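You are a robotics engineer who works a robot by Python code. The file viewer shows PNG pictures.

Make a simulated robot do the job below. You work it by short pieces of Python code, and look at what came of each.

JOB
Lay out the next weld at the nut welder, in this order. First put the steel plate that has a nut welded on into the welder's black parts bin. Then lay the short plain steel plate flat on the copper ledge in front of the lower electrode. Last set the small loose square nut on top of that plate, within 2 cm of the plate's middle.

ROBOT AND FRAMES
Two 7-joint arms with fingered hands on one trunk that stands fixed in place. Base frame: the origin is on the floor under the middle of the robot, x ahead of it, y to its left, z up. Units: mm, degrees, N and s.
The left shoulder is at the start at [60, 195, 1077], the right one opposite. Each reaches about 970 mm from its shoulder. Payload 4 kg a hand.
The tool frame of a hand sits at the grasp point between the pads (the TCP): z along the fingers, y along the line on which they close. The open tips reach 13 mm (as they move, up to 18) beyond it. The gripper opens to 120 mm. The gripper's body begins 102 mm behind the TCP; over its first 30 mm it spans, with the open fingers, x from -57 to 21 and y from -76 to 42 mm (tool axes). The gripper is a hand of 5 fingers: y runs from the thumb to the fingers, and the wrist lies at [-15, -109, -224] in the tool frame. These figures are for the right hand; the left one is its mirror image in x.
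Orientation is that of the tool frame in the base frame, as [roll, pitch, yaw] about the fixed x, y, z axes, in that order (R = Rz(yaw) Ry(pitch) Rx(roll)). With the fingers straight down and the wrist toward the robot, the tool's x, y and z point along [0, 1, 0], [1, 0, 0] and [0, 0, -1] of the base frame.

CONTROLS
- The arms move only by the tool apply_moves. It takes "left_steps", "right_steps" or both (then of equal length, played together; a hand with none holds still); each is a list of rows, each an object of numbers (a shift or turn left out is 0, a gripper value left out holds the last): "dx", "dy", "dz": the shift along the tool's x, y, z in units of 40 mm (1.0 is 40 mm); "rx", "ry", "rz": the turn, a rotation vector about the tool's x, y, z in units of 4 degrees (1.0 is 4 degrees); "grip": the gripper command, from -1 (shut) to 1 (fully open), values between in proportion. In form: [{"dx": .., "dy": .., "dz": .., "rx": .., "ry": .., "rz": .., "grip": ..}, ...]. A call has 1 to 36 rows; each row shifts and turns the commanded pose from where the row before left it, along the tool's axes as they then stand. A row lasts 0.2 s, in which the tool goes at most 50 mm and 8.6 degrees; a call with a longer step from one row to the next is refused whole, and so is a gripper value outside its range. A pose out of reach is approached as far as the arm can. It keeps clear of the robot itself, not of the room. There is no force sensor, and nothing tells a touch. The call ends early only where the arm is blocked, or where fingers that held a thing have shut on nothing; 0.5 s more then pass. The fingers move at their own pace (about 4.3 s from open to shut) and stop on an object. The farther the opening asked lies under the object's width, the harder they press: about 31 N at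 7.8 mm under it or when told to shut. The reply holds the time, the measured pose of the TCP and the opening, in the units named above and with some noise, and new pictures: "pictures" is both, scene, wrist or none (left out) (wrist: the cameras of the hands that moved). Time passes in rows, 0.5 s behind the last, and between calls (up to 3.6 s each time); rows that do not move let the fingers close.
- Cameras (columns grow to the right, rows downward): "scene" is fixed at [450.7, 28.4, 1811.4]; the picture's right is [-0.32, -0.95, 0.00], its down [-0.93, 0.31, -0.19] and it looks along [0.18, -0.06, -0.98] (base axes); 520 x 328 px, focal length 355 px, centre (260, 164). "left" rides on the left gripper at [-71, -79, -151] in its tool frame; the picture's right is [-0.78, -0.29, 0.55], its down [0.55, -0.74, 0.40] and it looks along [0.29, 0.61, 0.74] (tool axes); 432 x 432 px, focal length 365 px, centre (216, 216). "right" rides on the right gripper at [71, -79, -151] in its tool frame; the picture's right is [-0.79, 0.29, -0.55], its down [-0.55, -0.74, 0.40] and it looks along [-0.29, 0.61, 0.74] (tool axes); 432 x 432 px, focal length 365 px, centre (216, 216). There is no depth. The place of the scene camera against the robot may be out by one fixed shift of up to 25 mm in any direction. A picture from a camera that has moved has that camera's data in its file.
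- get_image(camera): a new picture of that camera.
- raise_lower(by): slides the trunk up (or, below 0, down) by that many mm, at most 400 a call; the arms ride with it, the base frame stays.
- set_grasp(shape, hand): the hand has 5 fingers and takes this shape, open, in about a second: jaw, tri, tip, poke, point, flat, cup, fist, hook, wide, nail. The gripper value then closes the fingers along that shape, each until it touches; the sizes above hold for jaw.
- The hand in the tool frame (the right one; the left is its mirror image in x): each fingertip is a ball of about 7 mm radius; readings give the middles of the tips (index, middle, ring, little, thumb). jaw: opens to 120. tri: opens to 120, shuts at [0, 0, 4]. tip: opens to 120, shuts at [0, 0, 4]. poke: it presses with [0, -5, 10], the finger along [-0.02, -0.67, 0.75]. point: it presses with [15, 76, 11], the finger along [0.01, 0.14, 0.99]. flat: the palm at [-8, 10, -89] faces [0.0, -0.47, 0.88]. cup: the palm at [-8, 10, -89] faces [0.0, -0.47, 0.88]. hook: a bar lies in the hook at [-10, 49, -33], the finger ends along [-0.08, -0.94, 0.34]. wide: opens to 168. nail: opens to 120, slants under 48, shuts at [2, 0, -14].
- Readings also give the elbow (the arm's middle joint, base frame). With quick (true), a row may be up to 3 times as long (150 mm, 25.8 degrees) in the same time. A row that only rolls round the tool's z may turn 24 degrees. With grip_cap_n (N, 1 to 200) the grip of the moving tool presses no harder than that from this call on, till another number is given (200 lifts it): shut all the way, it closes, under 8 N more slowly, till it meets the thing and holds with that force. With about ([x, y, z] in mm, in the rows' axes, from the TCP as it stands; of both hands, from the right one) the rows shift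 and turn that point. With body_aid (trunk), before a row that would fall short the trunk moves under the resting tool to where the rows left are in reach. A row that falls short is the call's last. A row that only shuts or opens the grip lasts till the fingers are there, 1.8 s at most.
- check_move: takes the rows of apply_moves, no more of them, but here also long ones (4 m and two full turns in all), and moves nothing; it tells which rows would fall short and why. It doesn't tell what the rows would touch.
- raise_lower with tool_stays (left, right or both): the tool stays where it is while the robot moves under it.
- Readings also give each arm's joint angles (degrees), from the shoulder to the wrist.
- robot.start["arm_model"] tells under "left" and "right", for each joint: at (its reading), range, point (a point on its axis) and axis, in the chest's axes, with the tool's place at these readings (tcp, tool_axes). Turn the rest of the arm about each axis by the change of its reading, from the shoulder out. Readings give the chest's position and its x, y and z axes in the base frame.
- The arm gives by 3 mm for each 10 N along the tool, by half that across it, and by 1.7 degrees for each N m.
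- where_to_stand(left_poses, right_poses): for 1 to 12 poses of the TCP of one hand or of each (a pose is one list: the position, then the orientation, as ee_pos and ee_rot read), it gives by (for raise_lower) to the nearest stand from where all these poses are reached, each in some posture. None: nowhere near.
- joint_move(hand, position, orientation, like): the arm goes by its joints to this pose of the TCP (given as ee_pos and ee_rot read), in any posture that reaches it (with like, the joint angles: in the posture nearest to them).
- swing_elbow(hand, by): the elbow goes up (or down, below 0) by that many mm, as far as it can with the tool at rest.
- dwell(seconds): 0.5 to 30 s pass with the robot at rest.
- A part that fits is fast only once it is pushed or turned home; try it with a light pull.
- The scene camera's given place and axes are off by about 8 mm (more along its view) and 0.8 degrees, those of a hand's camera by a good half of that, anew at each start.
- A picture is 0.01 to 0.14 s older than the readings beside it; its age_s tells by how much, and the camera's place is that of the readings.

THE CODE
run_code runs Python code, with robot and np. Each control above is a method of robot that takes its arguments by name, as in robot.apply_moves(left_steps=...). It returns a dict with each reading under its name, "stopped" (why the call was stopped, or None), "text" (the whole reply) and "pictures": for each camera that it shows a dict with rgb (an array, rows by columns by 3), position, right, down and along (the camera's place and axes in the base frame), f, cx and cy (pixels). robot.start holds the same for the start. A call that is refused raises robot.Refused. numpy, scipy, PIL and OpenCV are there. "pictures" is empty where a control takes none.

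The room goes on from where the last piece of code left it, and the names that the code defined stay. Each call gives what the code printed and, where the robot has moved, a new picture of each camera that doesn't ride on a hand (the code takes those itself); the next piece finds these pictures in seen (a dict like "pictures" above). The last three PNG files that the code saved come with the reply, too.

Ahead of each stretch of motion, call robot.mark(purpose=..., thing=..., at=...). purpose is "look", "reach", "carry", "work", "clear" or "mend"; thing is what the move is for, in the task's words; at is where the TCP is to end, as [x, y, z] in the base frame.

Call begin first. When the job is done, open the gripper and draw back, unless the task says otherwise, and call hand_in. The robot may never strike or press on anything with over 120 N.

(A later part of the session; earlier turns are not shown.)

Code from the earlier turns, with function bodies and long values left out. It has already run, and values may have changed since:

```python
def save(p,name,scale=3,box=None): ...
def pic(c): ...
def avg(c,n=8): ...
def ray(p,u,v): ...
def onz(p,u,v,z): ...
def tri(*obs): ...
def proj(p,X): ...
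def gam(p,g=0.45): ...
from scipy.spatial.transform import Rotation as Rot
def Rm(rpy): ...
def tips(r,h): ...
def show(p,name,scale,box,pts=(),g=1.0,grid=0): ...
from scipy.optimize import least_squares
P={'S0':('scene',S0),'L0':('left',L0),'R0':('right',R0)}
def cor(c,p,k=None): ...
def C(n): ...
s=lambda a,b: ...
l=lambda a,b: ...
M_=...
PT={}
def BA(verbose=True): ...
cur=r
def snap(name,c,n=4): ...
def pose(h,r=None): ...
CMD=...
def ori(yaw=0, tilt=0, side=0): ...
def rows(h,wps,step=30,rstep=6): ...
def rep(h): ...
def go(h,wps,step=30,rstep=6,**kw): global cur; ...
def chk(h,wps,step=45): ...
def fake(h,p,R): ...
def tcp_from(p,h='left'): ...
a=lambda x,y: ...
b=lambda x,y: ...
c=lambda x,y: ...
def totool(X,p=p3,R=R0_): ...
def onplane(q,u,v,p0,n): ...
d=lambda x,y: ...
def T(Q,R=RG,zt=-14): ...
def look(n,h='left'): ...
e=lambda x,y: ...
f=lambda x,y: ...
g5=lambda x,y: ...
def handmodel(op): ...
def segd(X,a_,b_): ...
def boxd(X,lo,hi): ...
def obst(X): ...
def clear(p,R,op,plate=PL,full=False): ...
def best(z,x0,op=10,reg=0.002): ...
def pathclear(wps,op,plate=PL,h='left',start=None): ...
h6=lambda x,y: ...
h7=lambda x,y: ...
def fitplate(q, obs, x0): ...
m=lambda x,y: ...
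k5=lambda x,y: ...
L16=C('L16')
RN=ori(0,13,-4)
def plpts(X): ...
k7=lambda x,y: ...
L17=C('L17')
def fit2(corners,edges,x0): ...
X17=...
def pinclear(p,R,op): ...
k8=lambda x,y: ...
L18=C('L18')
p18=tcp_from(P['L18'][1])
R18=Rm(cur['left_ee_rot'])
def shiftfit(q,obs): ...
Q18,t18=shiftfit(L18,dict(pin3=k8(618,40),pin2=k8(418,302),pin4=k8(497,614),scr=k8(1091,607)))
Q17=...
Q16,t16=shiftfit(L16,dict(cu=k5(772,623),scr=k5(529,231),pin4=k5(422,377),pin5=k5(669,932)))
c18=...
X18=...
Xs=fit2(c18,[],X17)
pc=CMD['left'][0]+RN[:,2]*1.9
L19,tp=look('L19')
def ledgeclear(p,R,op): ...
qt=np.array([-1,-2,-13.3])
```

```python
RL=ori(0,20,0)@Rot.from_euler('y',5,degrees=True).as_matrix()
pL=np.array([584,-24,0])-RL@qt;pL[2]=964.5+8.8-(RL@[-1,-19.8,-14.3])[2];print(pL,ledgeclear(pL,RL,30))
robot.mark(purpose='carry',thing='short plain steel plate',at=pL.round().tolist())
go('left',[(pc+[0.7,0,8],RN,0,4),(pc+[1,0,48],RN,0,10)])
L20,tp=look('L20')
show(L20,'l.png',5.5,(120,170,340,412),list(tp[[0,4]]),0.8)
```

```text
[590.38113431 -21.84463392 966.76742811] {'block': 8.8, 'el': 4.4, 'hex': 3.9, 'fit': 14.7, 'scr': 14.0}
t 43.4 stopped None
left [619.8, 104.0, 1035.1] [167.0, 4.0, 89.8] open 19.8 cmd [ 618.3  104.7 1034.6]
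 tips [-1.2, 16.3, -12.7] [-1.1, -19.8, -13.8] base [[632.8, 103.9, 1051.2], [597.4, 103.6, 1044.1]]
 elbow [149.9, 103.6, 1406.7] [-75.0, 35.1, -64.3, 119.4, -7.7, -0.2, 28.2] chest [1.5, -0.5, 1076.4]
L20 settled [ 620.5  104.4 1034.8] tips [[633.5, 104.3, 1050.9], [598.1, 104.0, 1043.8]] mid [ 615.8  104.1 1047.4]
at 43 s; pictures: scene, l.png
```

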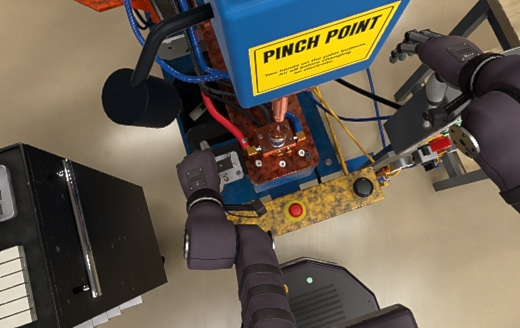

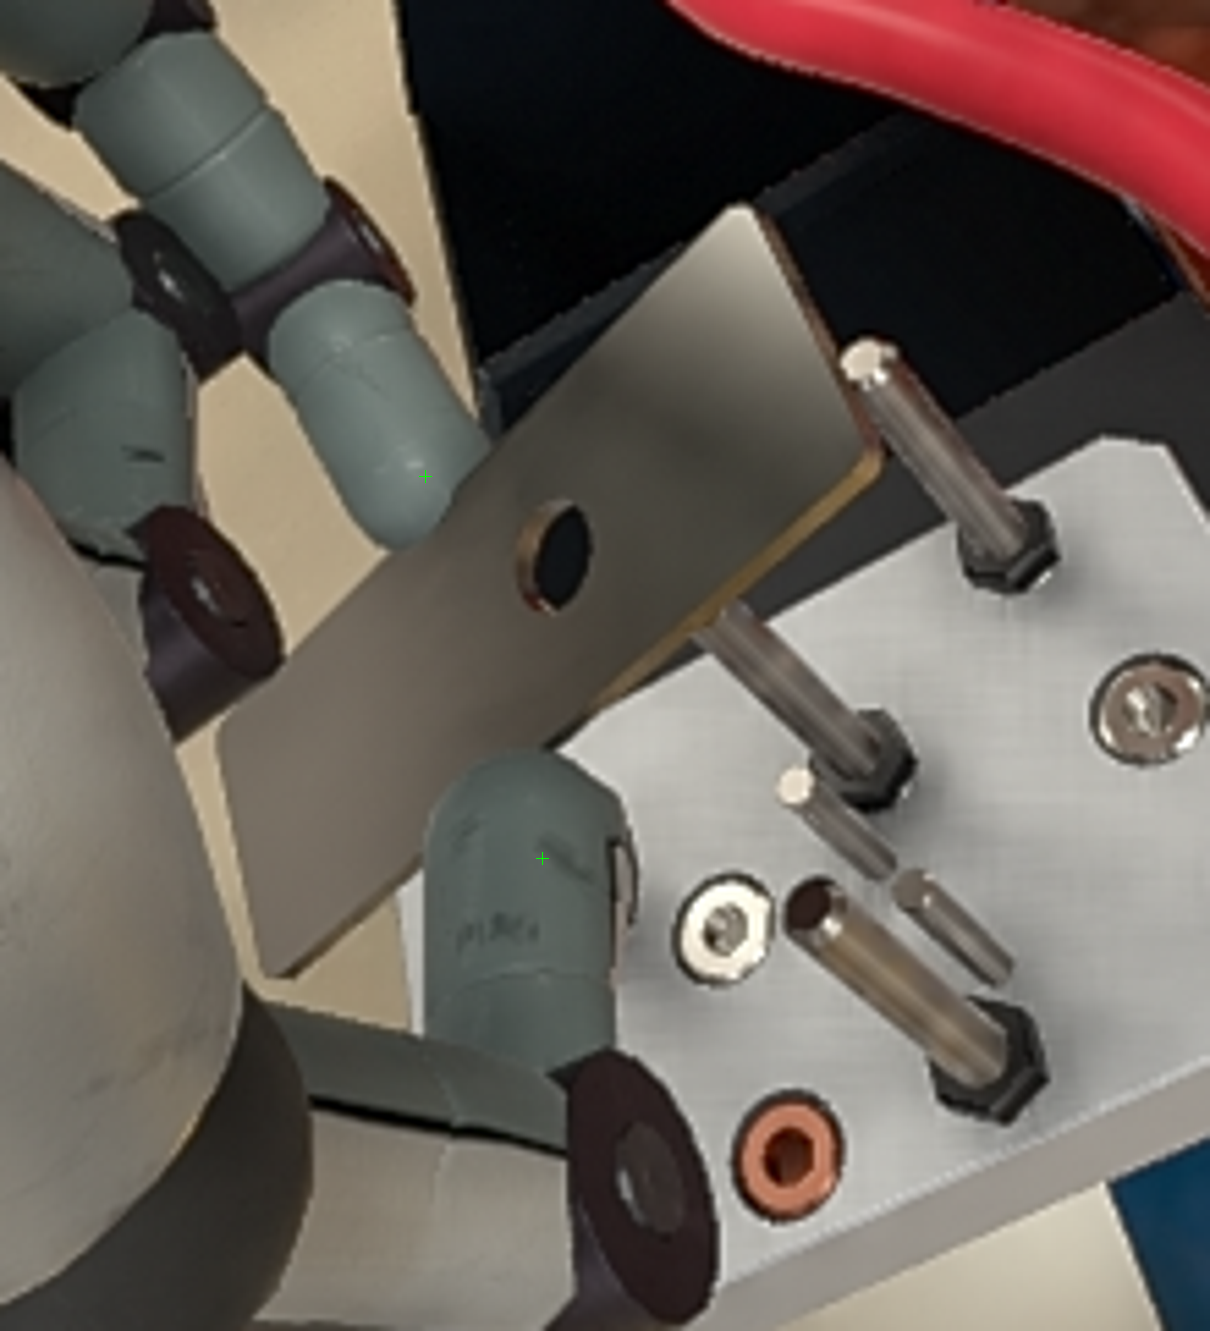

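```python
off=np.array([1.3,0,0])
W=[([600,45,1032],ori(0,17,1),0,22),([586,-10,998],RL,0,18),(pL-off+[0,0,4],RL,0,9)]
for w in W: print(ledgeclear(np.array(w[0]),w[1],22))
ck=robot.check_move(left_steps=rows('left',W)[0])['text'];print(ck)
if 'every row is in reach' in ck:
    go('left',W)
    L21,tp=look('L21');S21=snap('S21','scene')
    show(L21,'l.png',4,(110,120,400,412),list(tp[[0,4]])+[PT[k] for k in('boltM','boltL','boltR','nut','blkNL','scrNR')],0.8)
    show(S21,'s.png',8,(200,90,340,220),[],0.7)
```

```text
{}
{'hex': 14.6}
{'block': 14.4, 'el': 7.0, 'hex': 4.5}
every row is in reach
left fingertips at the last pose, as now bent (base frame): [[601.0, -24.0, 988.0], [560.0, -19.0, 1030.0], [556.0, -4.0, 1039.0], [553.0, 8.0, 1045.0], [567.0, -24.0, 977.0]]
t 46.1 stopped None
left [587.4, -23.9, 971.0] [160.2, -5.2, 91.6] open 19.8 cmd [589.1 -21.8 970.8]
 tips [-1.2, 16.3, -12.7] [-0.2, -19.5, -14.3] base [[598.5, -26.4, 988.3], [564.2, -25.4, 977.8]]
 elbow [85.5, -82.4, 1297.9] [-91.5, 69.4, -65.9, 118.9, 9.9, -3.7, 40.9] chest [1.3, -1.2, 1076.4]
L21 settled [589.4 -21.8 970.2] tips [[600.5, -24.3, 987.5], [566.2, -23.3, 977.0]] mid [583.4 -23.8 982.2]
at 46 s; pictures: scene, l.png, s.png
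```

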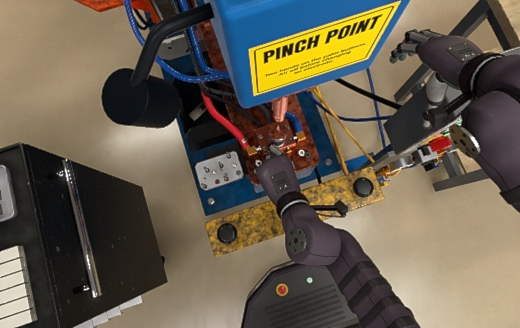

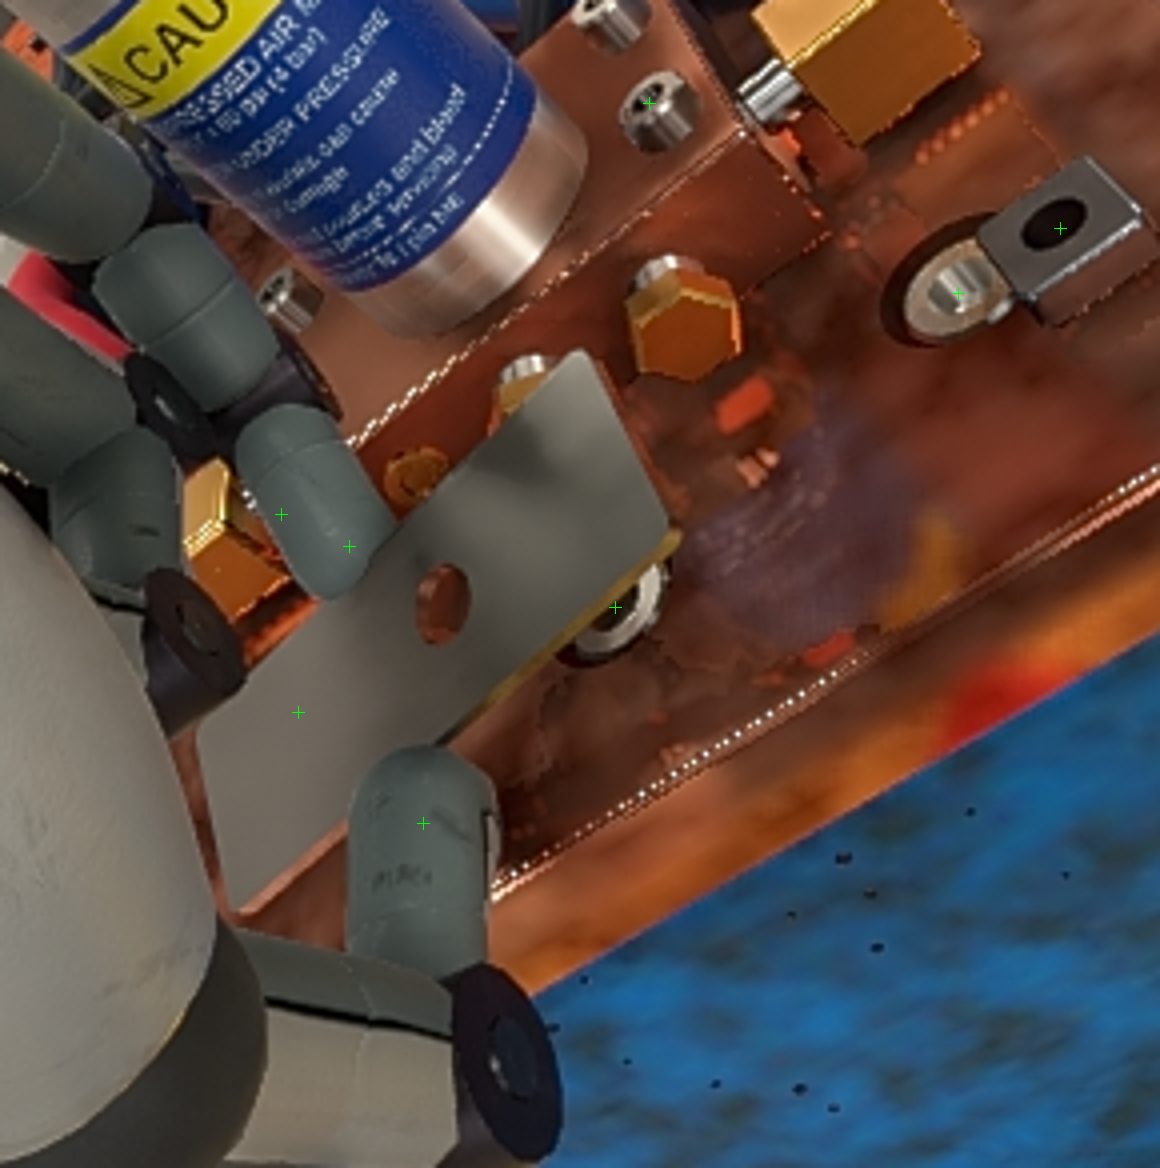

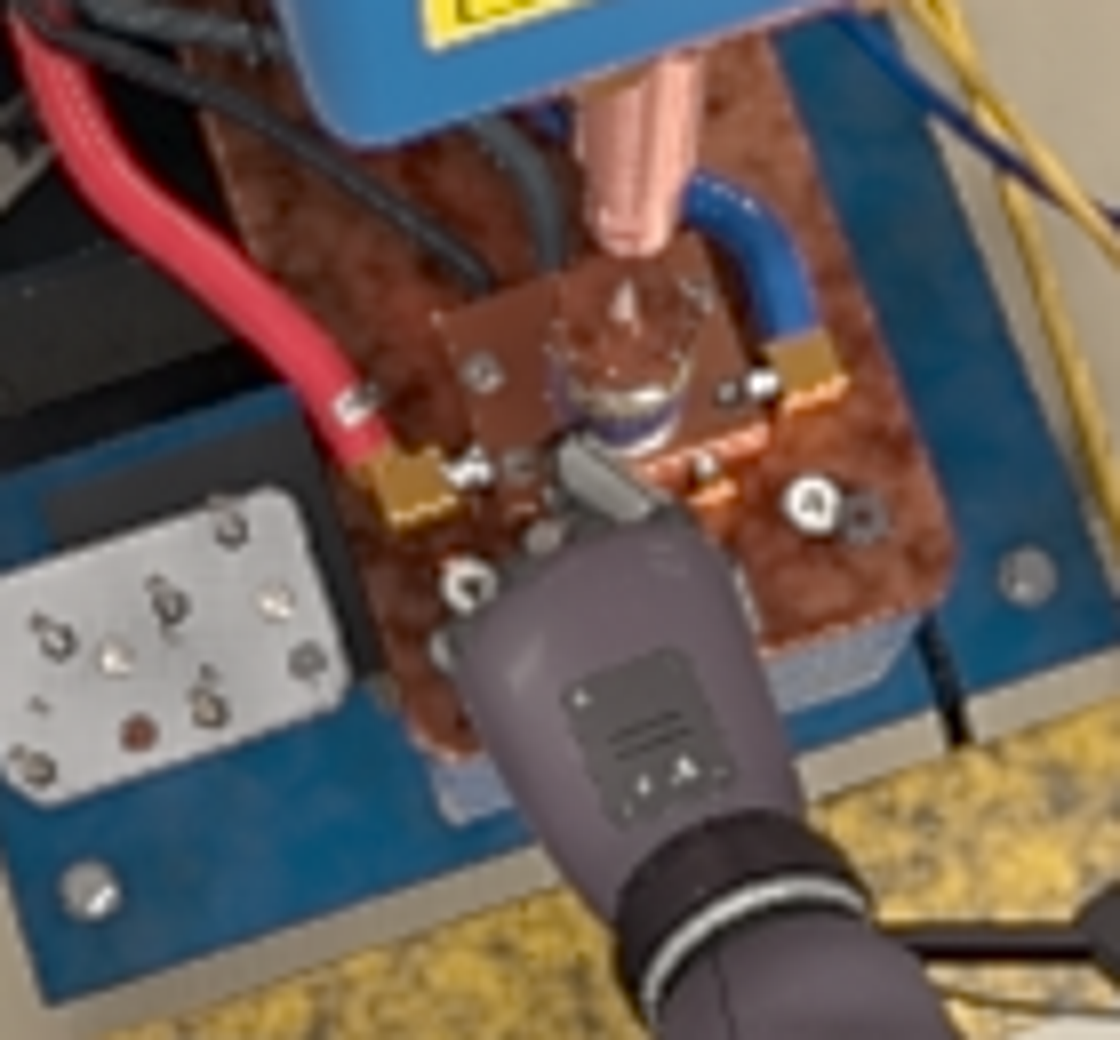

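```python
pr=CMD['left'][0]+[1.0,-1,-3.6]
go('left',[(pr,RL,0,2),(pr,RL,0),(pr,RL,31)])
L22,tp=look('L22')
show(L22,'l.png',4,(110,120,400,412),list(tp[[0,4]])+[PT[k] for k in('boltM','boltL','boltR','nut','blkNL','scrNR')],0.8)
```

```text
t 48.3 stopped None
left [590.1, -22.9, 966.0] [160.2, -5.3, 91.5] open 30.7 cmd [590.1 -22.8 967.2]
 tips [-1.1, 22.0, -12.6] [-0.2, -24.4, -14.1] base [[606.6, -25.3, 985.1], [562.4, -24.3, 971.0]]
 elbow [89.5, -85.5, 1293.4] [-91.0, 69.8, -65.5, 118.8, 10.0, -4.1, 41.0] chest [1.1, -1.2, 1076.4]
L22 settled [589.4 -22.3 965.7] tips [[605.9, -24.7, 984.8], [561.7, -23.7, 970.7]] mid [583.8 -24.2 977.7]
at 48 s; pictures: scene, l.png
```

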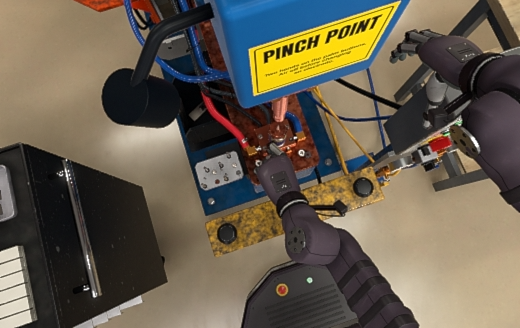

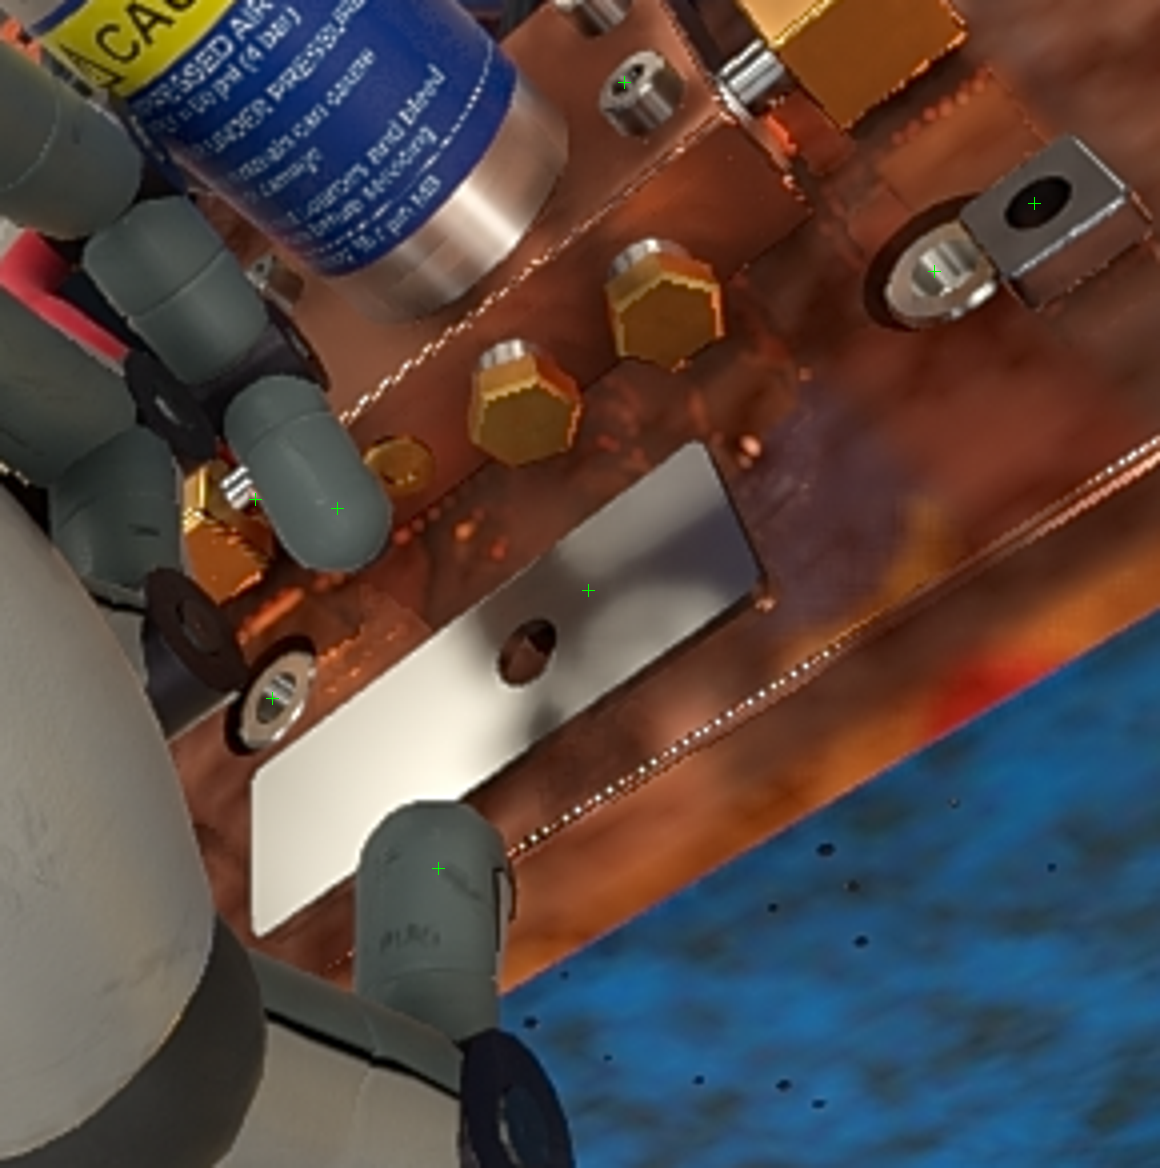

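```python
k4=lambda x,y:(110+x/4,120+y/4)
L22=C('L22')
X22=fitplate(L22,dict(FR=k4(698,437),NR=k4(764,584),FL=k4(252,772),NL=k4(252,942),hole=k4(527,653)),np.array([585,-27,966,0,0,0]))
print('at z966',[onz(L22,*k4(*x),966).round(1).tolist() for x in((698,437),(764,584),(252,772),(252,942),(527,653))])
M_['nut']+=[('L22',*k4(1039,201)),('L21',*k4(1055,223))];BA(False);print(PT['nut'],PT['wFL'],PT['wNR'])
print('nut corners',[onz(C('L22'),*k4(*x),PT['nut'][2]).round(1).tolist() for x in((1073,131),(1128,192),(1005,278),(954,211))])
RU=ori(-90,1.5,4)
qn=np.array([-1.0,-2.3,-11])
pU=PT['nut']-RU@qn;pU[2]=958.3;print(pU)
W=[([580,-24,990],ori(-3,20,4),31,10),([566,-62,1010],ori(-45,14,8),25),([580,-100,1000],ori(-80,4,7),25),(pU+[0,0,22],RU,25,12)]
p,R=CMD['left']
for w in W+[(pU,RU)]:
    p1=np.array(w[0],float);rv=Rot.from_matrix(R.T@w[1]).as_rotvec();mm={}
    for t in np.linspace(0,1,12):
        for k,v in ledgeclear(p+(p1-p)*t,R@Rot.from_rotvec(rv*t).as_matrix(),28).items(): mm[k]=min(v,mm.get(k,99))
    print(p1.round(),mm);p,R=p1,w[1]
chk('left',W+[(pU,RU)])
```

```text
[586.8 -27.2 965.4   0.1  -1.1   1.8] 0.82 {'FR': [600.5, -64.3, 965.6], 'NR': [575.5, -65.1, 965.1], 'FL': [598.1, 10.7, 965.7], 'NL': [573.2, 9.9, 965.2], 'hole': [587.1, -34.9, 965.4]}
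at z966 [[600.0, -64.2, 966.0], [574.6, -65.3, 966.0], [597.9, 10.1, 966.0], [572.2, 9.3, 966.0], [586.3, -35.8, 966.0]]
{'scene': [-6.96, 7.43, 14.57, 0.22, -1.59, 0.19], 'left': [2.13, 2.24, 6.08, -0.23, 0.19, 0.08], 'right': [0.0, -0.0, -0.0, -0.0, 0.0, -0.0]}
known [('S0', [0.7, -0.9]), ('S0', [-0.4, -0.1]), ('S0', [-0.5, 0.5]), ('S0', [-0.2, -0.1]), ('S0', [-0.1, -0.9]), ('S0', [0.6, -0.3]), ('L0', [0.1, -0.1]), ('L0', [0.4, 0.2]), ('L0', [0.5, 0.1]), ('L11', [0.9, -2.2]), ('L11', [0.7, -1.5])]
[ 593.36046567 -107.65779109  970.43509225] [600.57618747   7.80512974 966.19032077] [575.62503988 -66.41433897 965.99705636]
nut corners [[598.8, -114.6, 970.4], [586.1, -114.3, 970.4], [586.3, -101.0, 970.4], [599.8, -101.1, 970.4]]
[ 595.12088816 -110.24494937  958.3       ]
[580. -24. 990.] {'block': 9.8, 'el': 4.4, 'hex': 3.1, 'fit': 14.6}
[ 566.  -62. 1010.] {'el': 12.4, 'hex': 8.8}
[ 580. -100. 1000.] {}
[ 595. -110.  980.] {'up': 1.9}
[ 595. -110.  958.] {'up': 1.9, 'fit': 8.6, 'hex': 11.9}
every row is in reach
left fingertips at the last pose, as now bent (base frame): [[593.0, -132.0, 971.0], [599.0, -101.0, 1023.0], [614.0, -100.0, 1033.0], [627.0, -99.0, 1041.0], [594.0, -85.0, 971.0]]
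at 48 s; pictures: scene
```

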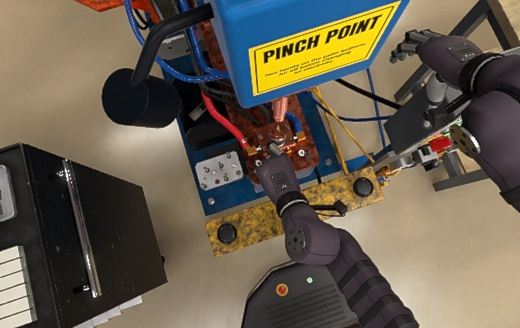

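```python
RU=ori(-90,1.5,9)
pU=PT['nut']-RU@qn;pU[2]=958.6;print(pU)
W=[([580,-24,990],ori(-3,20,4),31,10),([566,-62,1008],ori(-45,14,9),25),([580,-100,998],ori(-80,4,10),25),(pU+[0,0,16],RU,25,10)]
print(ledgeclear(pU,RU,25),ledgeclear(pU+[0,0,16],RU,25))
robot.mark(purpose='reach',thing='small loose square nut',at=pU.round().tolist())
go('left',W,rstep=7)
L23,tp=look('L23');S23=snap('S23','scene')
show(L23,'l.png',5,(130,170,330,400),list(tp[[0,4]])+[PT[k] for k in('boltM','boltL','boltR','nut','fit2')],0.8)
show(S23,'s.png',8,(200,70,340,220),[],0.7)
```

```text
[ 596.05892501 -110.24494937  958.6       ]
{'fit': 9.6} {}
t 52.9 stopped None
left [596.5, -109.1, 973.9] [178.8, -8.9, -0.2] open 26.0 cmd [ 596.1 -110.2  974.6]
 tips [-0.8, 20.0, -13.1] [-1.8, -20.1, -13.0] base [[593.5, -128.8, 987.1], [592.8, -88.7, 986.0]]
 elbow [271.1, 133.7, 1357.3] [-40.6, 42.1, -30.3, 98.1, -125.3, -44.3, 64.0] chest [1.9, -0.7, 1076.6]
L23 settled [ 594.8 -107.7  972.4] tips [[591.8, -127.4, 985.6], [591.1, -87.3, 984.5]] mid [ 591.5 -107.4  985.1]
at 53 s; pictures: scene, l.png, s.png
```

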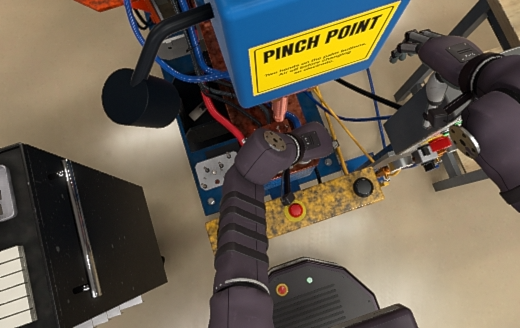

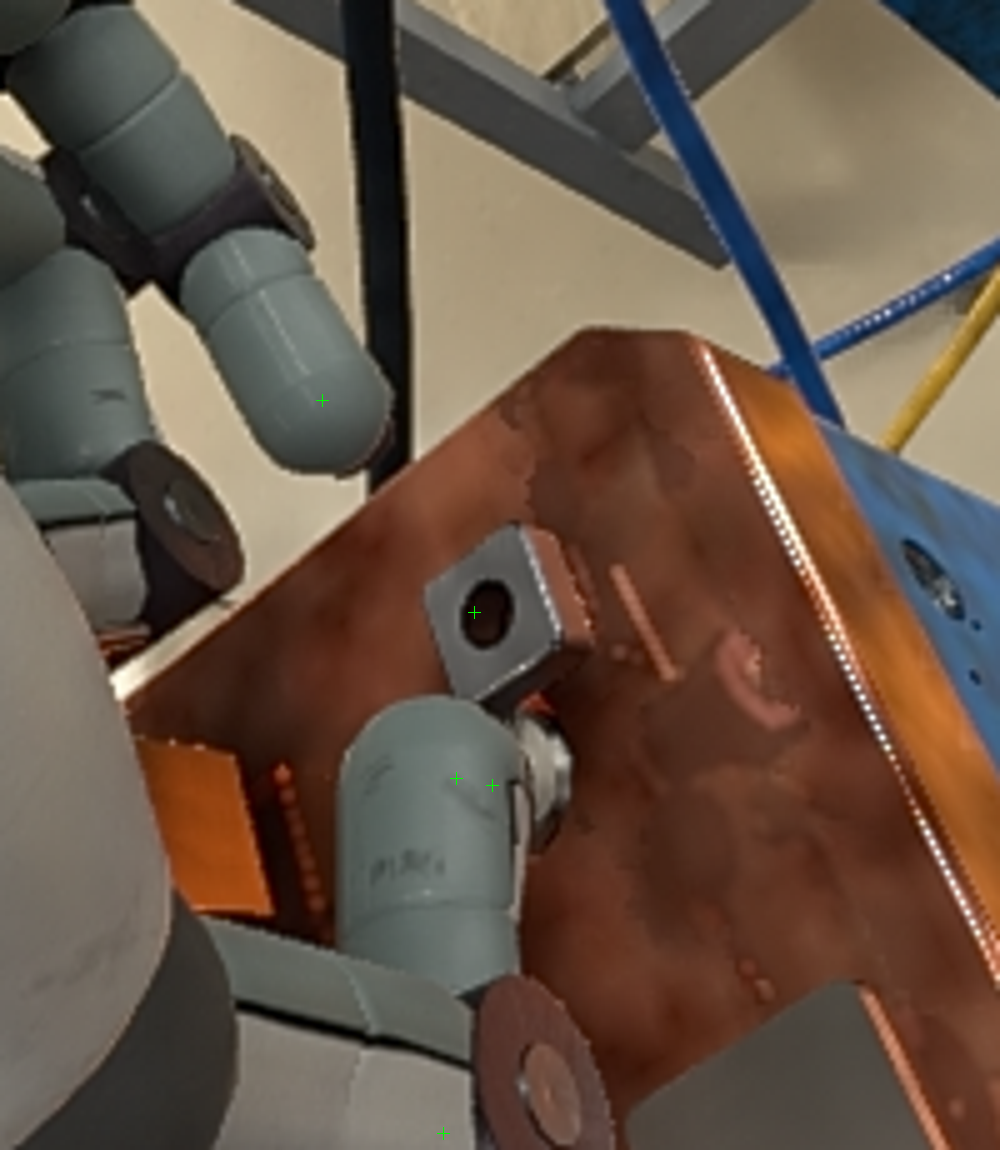

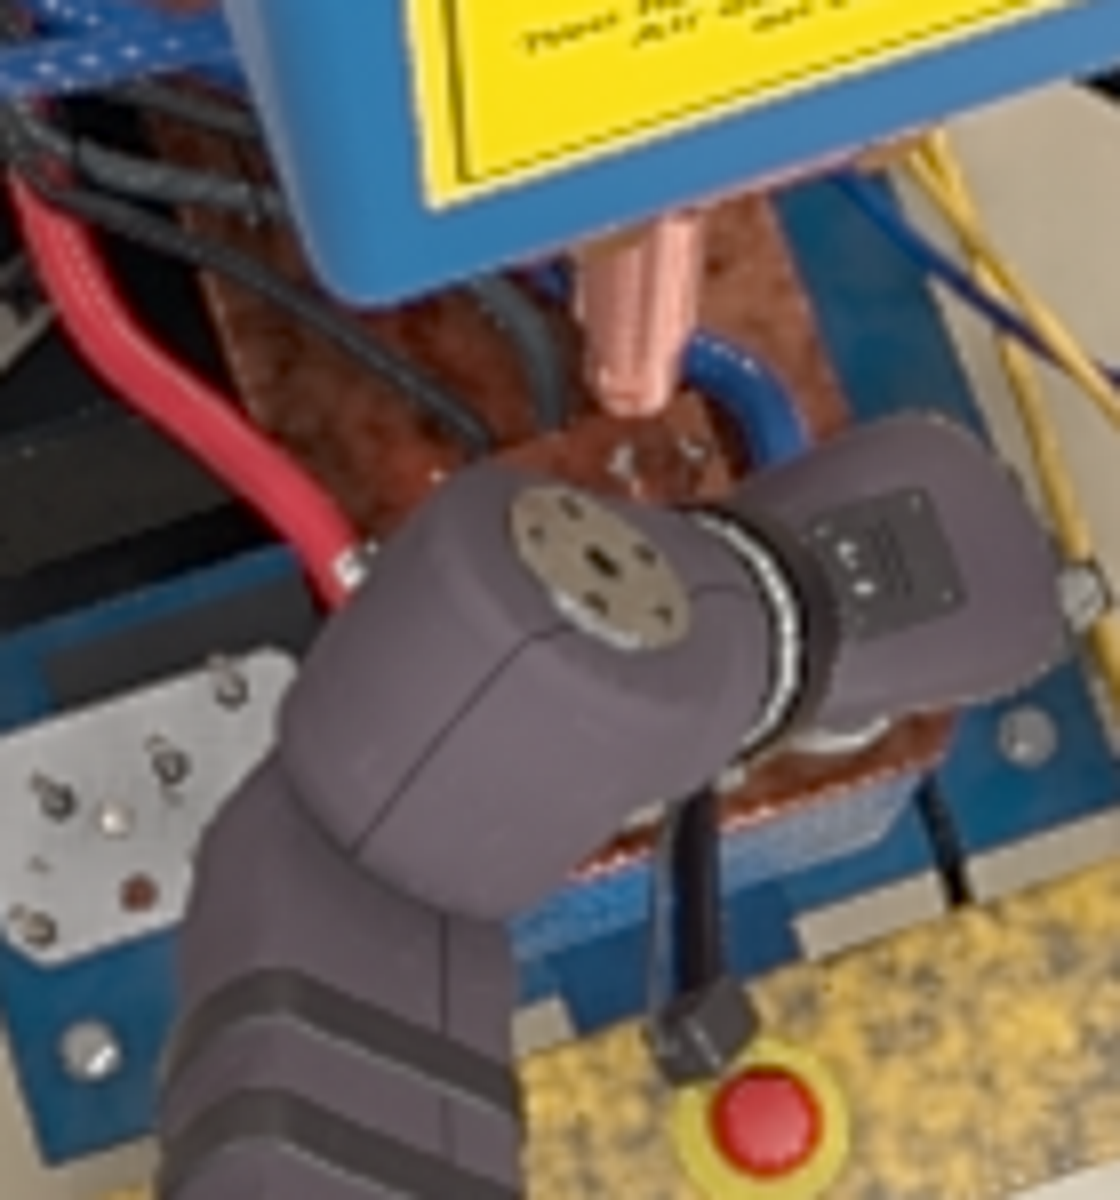

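```python
print(onz(C('L23'),130+488/5,170+613/5,970.4))
pn=np.array([596.6,-112,958.8])
go('left',[(pn+[0,0,5],RU,25,6),(pn,RU,25,2.6),(pn,RU,25),(pn,RU,0)],grip_cap_n=5)
L24,tp=look('L24')
show(L24,'l.png',5,(130,170,330,400),list(tp[[0,4]])+[PT[k] for k in('boltM','boltL','boltR','nut','fit2','frontbolt2')],0.8)
```

```text
[ 591.96309193 -106.80015295  970.4       ]
t 55.9 stopped None
left [597.8, -111.3, 959.2] [178.5, -8.8, -0.2] open 9.6 cmd [ 596.6 -112.   958.8]
 tips [-1.8, 11.2, -12.5] [-0.6, -13.9, -14.0] base [[594.0, -122.2, 971.6], [595.2, -97.0, 972.6]]
 elbow [272.9, 129.8, 1350.9] [-39.7, 43.3, -29.2, 98.5, -123.6, -42.8, 62.1] chest [1.7, -0.6, 1076.6]
L24 settled [ 596.4 -110.5  959. ] tips [[592.6, -121.4, 971.4], [593.8, -96.2, 972.4]] mid [ 593.2 -108.8  971.9]
at 56 s; pictures: scene, l.png
```

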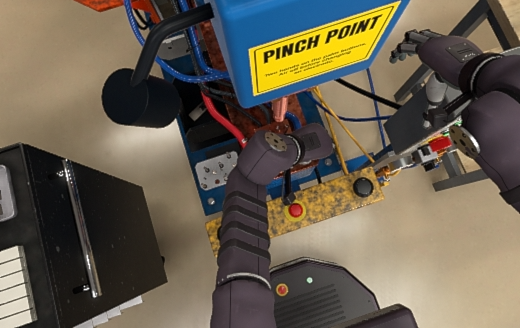

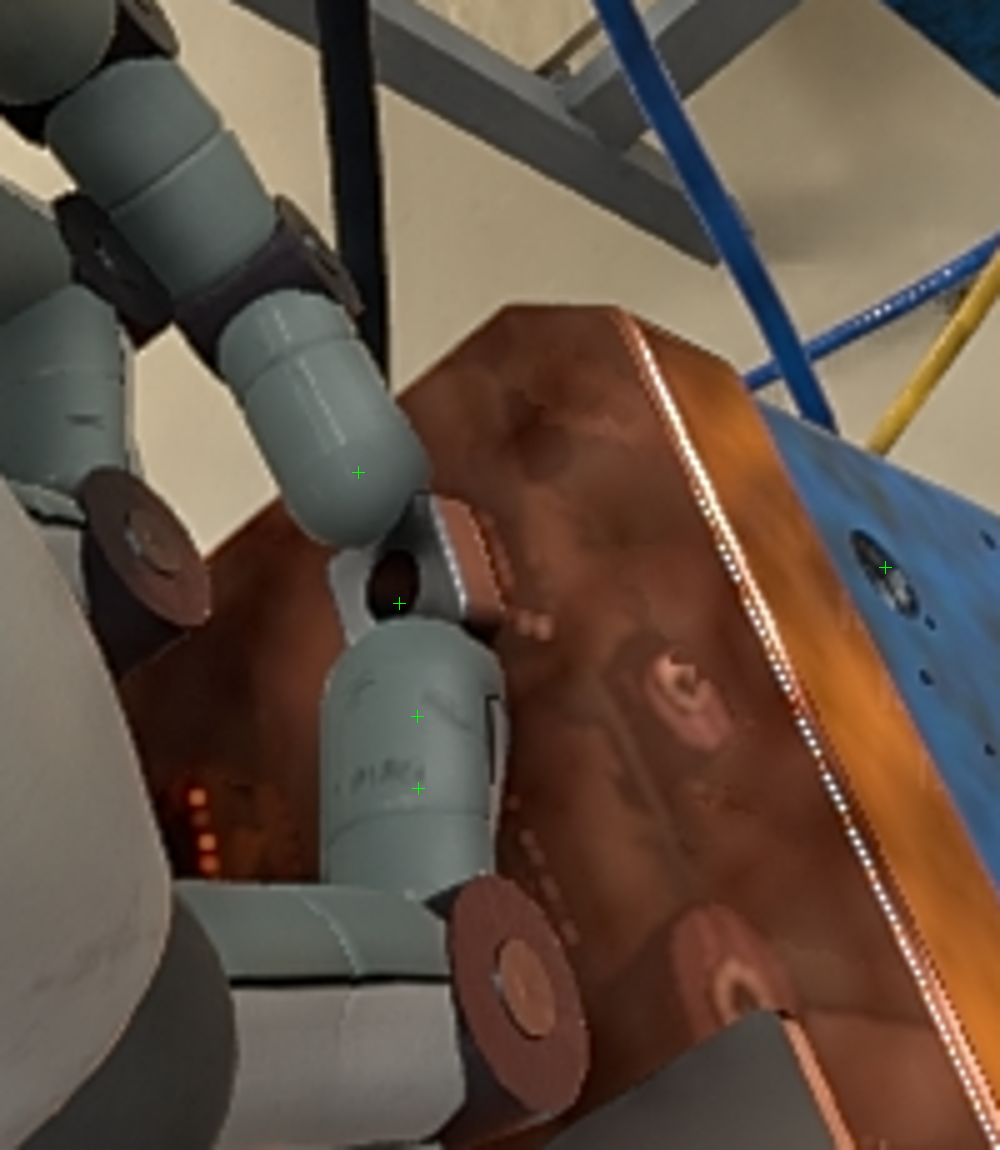

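```python
RV=ori(-90,1.5,17)
pv=np.array([590.8,-38,963.3])
W=[(pn+[0,0,12],RU,0,6),([591,-92,974],RV,0,12),(pv+[0,0,9],RV,0,15)]
p,R=CMD['left'];ok=True
for w in W+[(pv,RV)]:
    p1=np.array(w[0],float);rv=Rot.from_matrix(R.T@w[1]).as_rotvec();mm={}
    for t in np.linspace(0,1,12):
        for k,v in ledgeclear(p+(p1-p)*t,R@Rot.from_rotvec(rv*t).as_matrix(),12).items(): mm[k]=min(v,mm.get(k,99))
    print(p1.round(),mm);p,R=p1,w[1];ok&=min(list(mm.values())+[9])>0.5
ck=robot.check_move(left_steps=rows('left',W)[0])['text'];print(ck)
if ok and 'every row is in reach' in ck:
    robot.mark(purpose='carry',thing='small loose square nut',at=pv.round().tolist())
    go('left',W,rstep=4)
    L25,tp=look('L25');S25=snap('S25','scene')
    show(L25,'l.png',4.4,(130,170,330,432),list(tp[[0,4]])+plpts(X22),0.8)
    show(S25,'s.png',8,(200,70,340,220),[],0.7)
```

```text
[ 597. -112.  971.] {'fit': 9.2}
[591. -92. 974.] {'fit': 14.9}
[591. -38. 972.] {'hex': 3.7, 'el': 6.2}
[591. -38. 963.] {'el': 6.2, 'hex': 3.7}
every row is in reach
left fingertips at the last pose, as now bent (base frame): [[585.0, -49.0, 984.0], [580.0, -28.0, 1036.0], [592.0, -27.0, 1050.0], [603.0, -27.0, 1059.0], [586.0, -24.0, 985.0]]
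t 58.3 stopped None
left [589.0, -38.0, 970.6] [178.6, -16.7, -0.1] open 8.3 cmd [590.8 -38.  972.3]
 tips [-1.8, 11.2, -12.5] [-0.6, -13.9, -14.0] base [[583.6, -48.9, 982.3], [584.5, -23.8, 983.5]]
 elbow [246.6, 186.7, 1379.3] [-35.8, 32.0, -27.9, 112.1, -120.7, -35.1, 46.4] chest [1.6, -0.6, 1075.8]
L25 settled [588.2 -37.8 969.9] tips [[582.8, -48.7, 981.6], [583.7, -23.6, 982.8]] mid [583.3 -36.1 982.2]
at 58 s; pictures: scene, l.png, s.png
```

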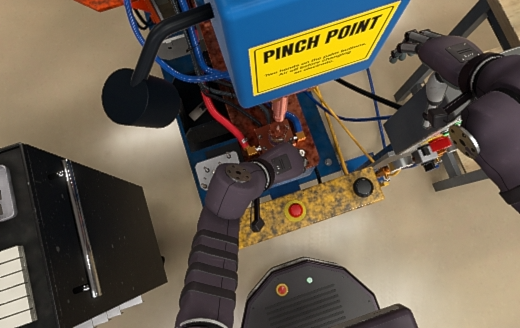

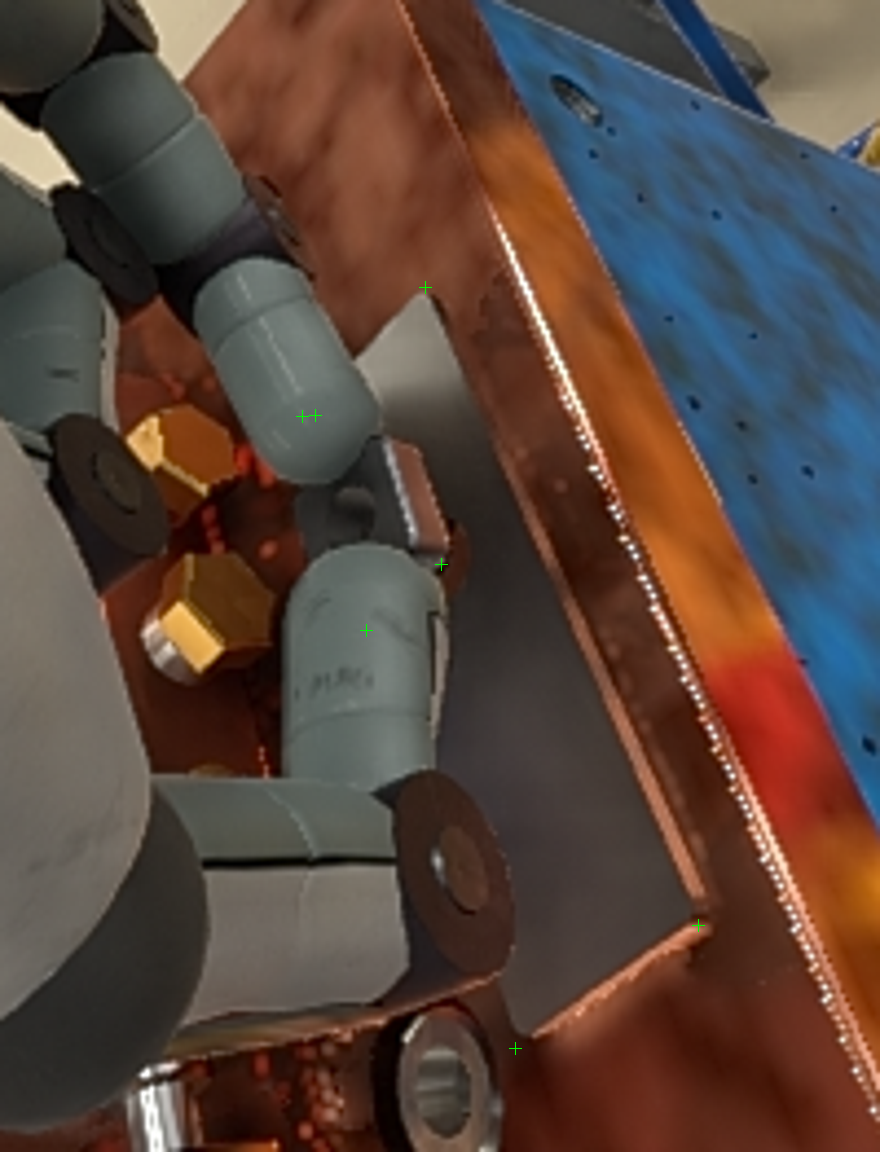

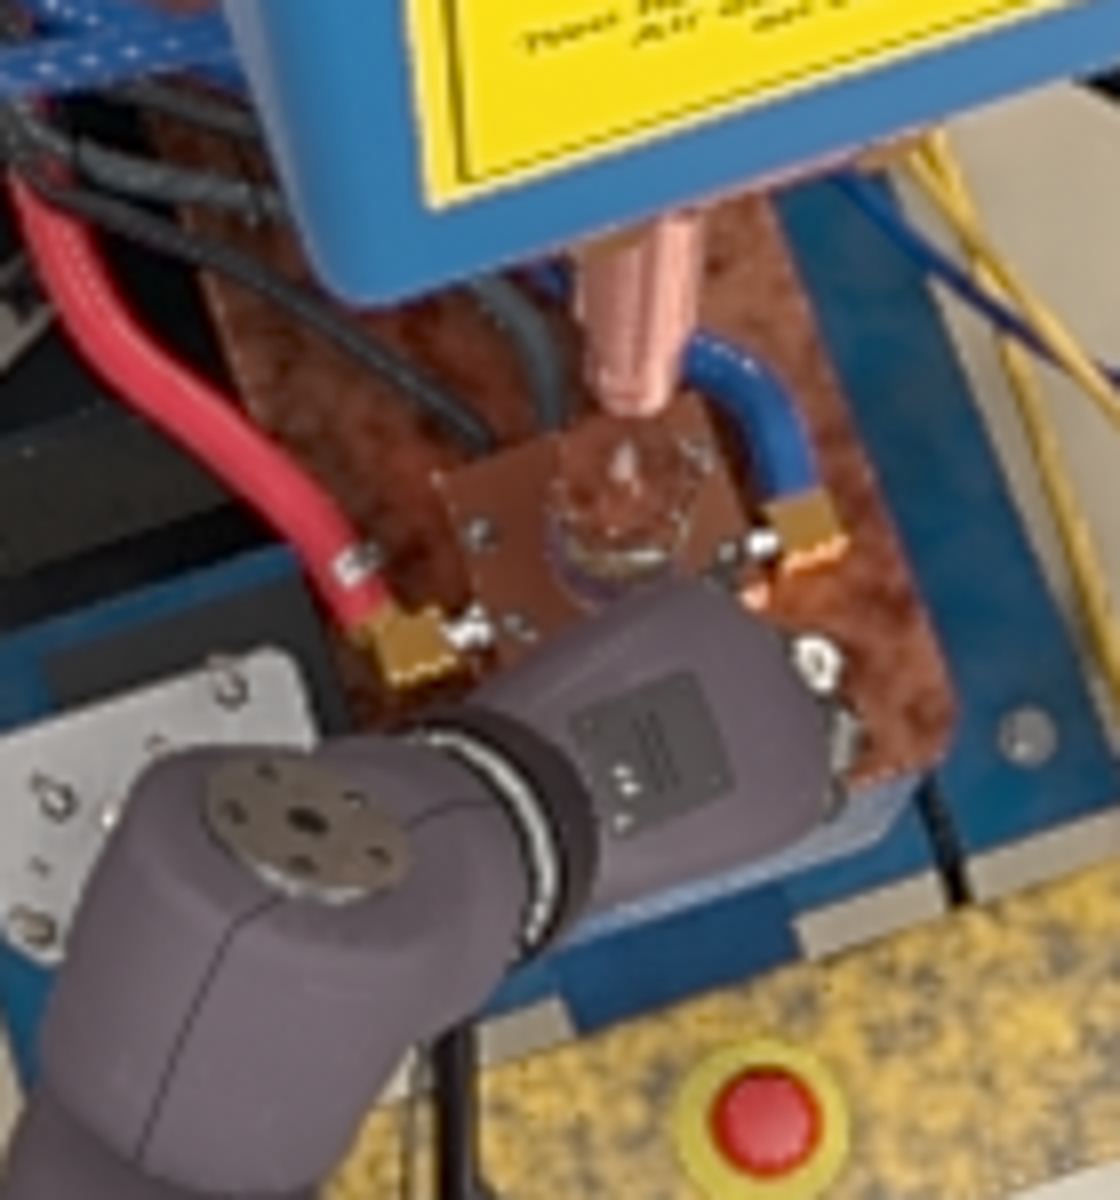

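```python
pw=CMD['left'][0]+[2,1.4,-7.6]
robot.mark(purpose='carry',thing='small loose square nut',at=[590,-36,962])
go('left',[(pw,RV,0,3),(pw,RV,0),(pw,RV,24)])
L26,tp=look('L26')
show(L26,'l.png',4.4,(130,170,330,432),list(tp[[0,4]])+plpts(X22),0.8)
```

```text
t 60.3 stopped None
left [593.0, -36.0, 964.3] [178.5, -16.9, -0.1] open 24.4 cmd [592.8 -36.6 964.7]
 tips [-0.7, 18.6, -13.4] [-1.3, -20.4, -14.0] base [[588.3, -54.2, 977.4], [587.9, -15.2, 976.8]]
 elbow [251.4, 188.6, 1377.7] [-34.7, 32.7, -27.4, 112.0, -119.6, -34.8, 44.8] chest [1.4, -0.6, 1075.8]
L26 settled [591.4 -35.9 963.9] tips [[586.7, -54.1, 977.0], [586.3, -15.1, 976.4]] mid [586.5 -34.6 976.7]
at 60 s; pictures: scene, l.png
```

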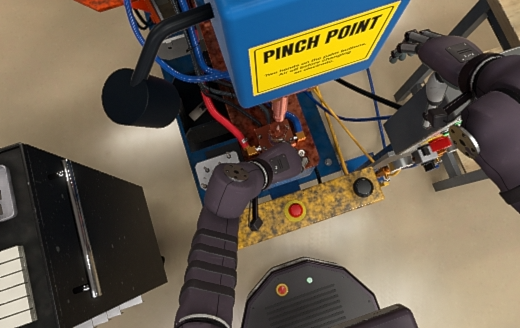

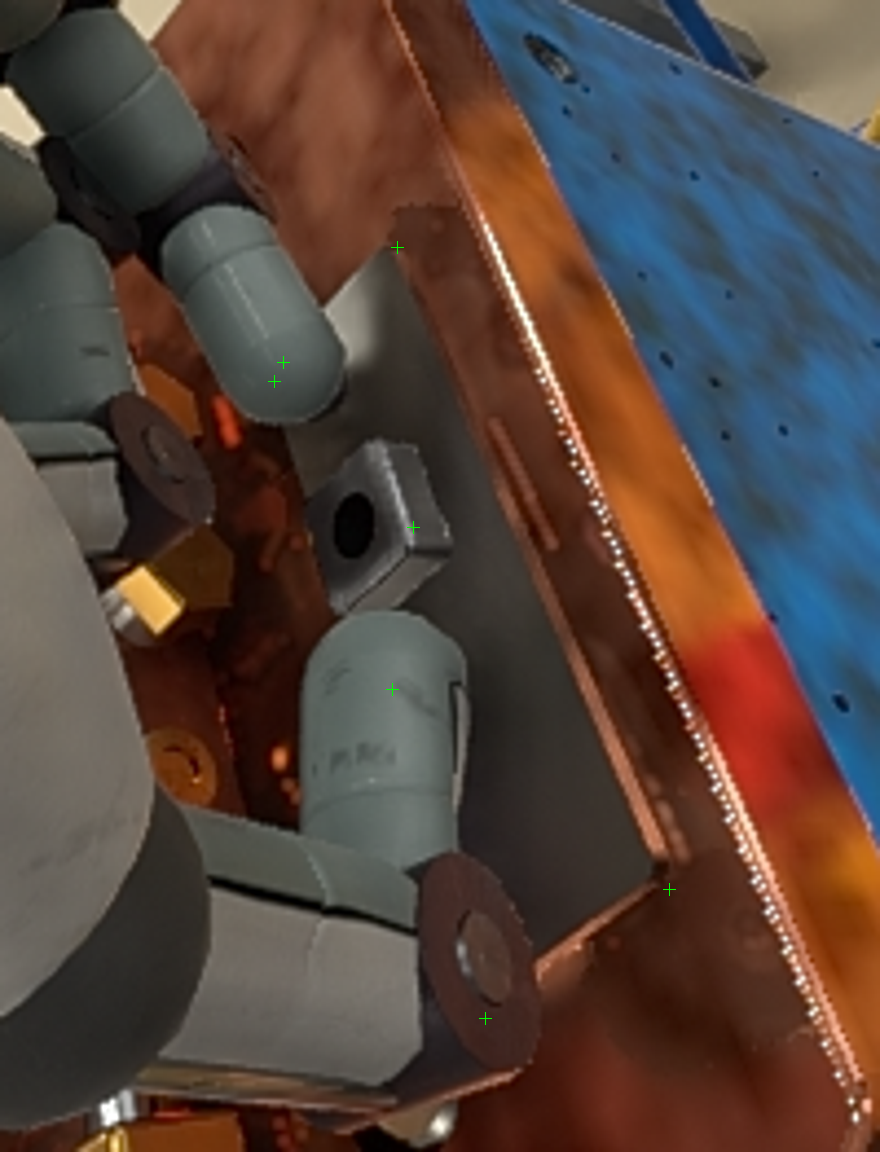

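```python
W=[(pw+[-4,0,22],RV,26,8),([550,0,1050],ori(-80,0,14),120,22),([490,150,1160],ori(-55,0,8),120,22)]
ck=robot.check_move(left_steps=rows('left',W)[0])['text'];print(ck,[ledgeclear(np.array(w[0]),w[1],30) for w in W])
if 'every row is in reach' in ck:
    robot.mark(purpose='clear',thing='small loose square nut',at=[490,150,1160])
    go('left',W)
    L27,tp=look('L27');S27=snap('S27','scene',8)
    show(L27,'l.png',2.5,(0,0,432,432),[],0.8)
    u,v=proj(L27,[587,-30,966]);bxx=(int(u)-50,int(v)-55,int(u)+50,int(v)+55);print(bxx)
    show(L27,'l2.png',9,bxx,[],0.8)
    show(S27,'s.png',8,(165,70,330,215),[],0.65)
```

```text
every row is in reach
left fingertips at the last pose, as now bent (base frame): [[499.0, 133.0, 1173.0], [486.0, 156.0, 1218.0], [497.0, 166.0, 1229.0], [506.0, 174.0, 1237.0], [477.0, 165.0, 1174.0]] [{'el': 8.3, 'hex': 5.5}, {}, {}]
t 65.1 stopped None
left [493.6, 151.8, 1162.0] [-180.0, -8.1, 35.0] open 114.0 cmd [ 490.  150. 1160.]
 tips [0.3, 67.6, 4.1] [0.0, -66.6, 0.5] base [[533.1, 96.9, 1158.0], [455.5, 206.4, 1161.5]]
 elbow [53.3, 221.9, 1427.4] [-113.6, 17.9, -123.0, 115.8, -146.8, -52.5, 94.4] chest [2.1, -1.3, 1077.2]
L27 settled [ 492.9  150.7 1159.8] tips [[532.4, 95.8, 1155.8], [454.8, 205.3, 1159.3]] mid [ 493.6  150.6 1157.5]
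(241, 102, 341, 212)
at 65 s; pictures: scene, l.png, l2.png, s.png
```

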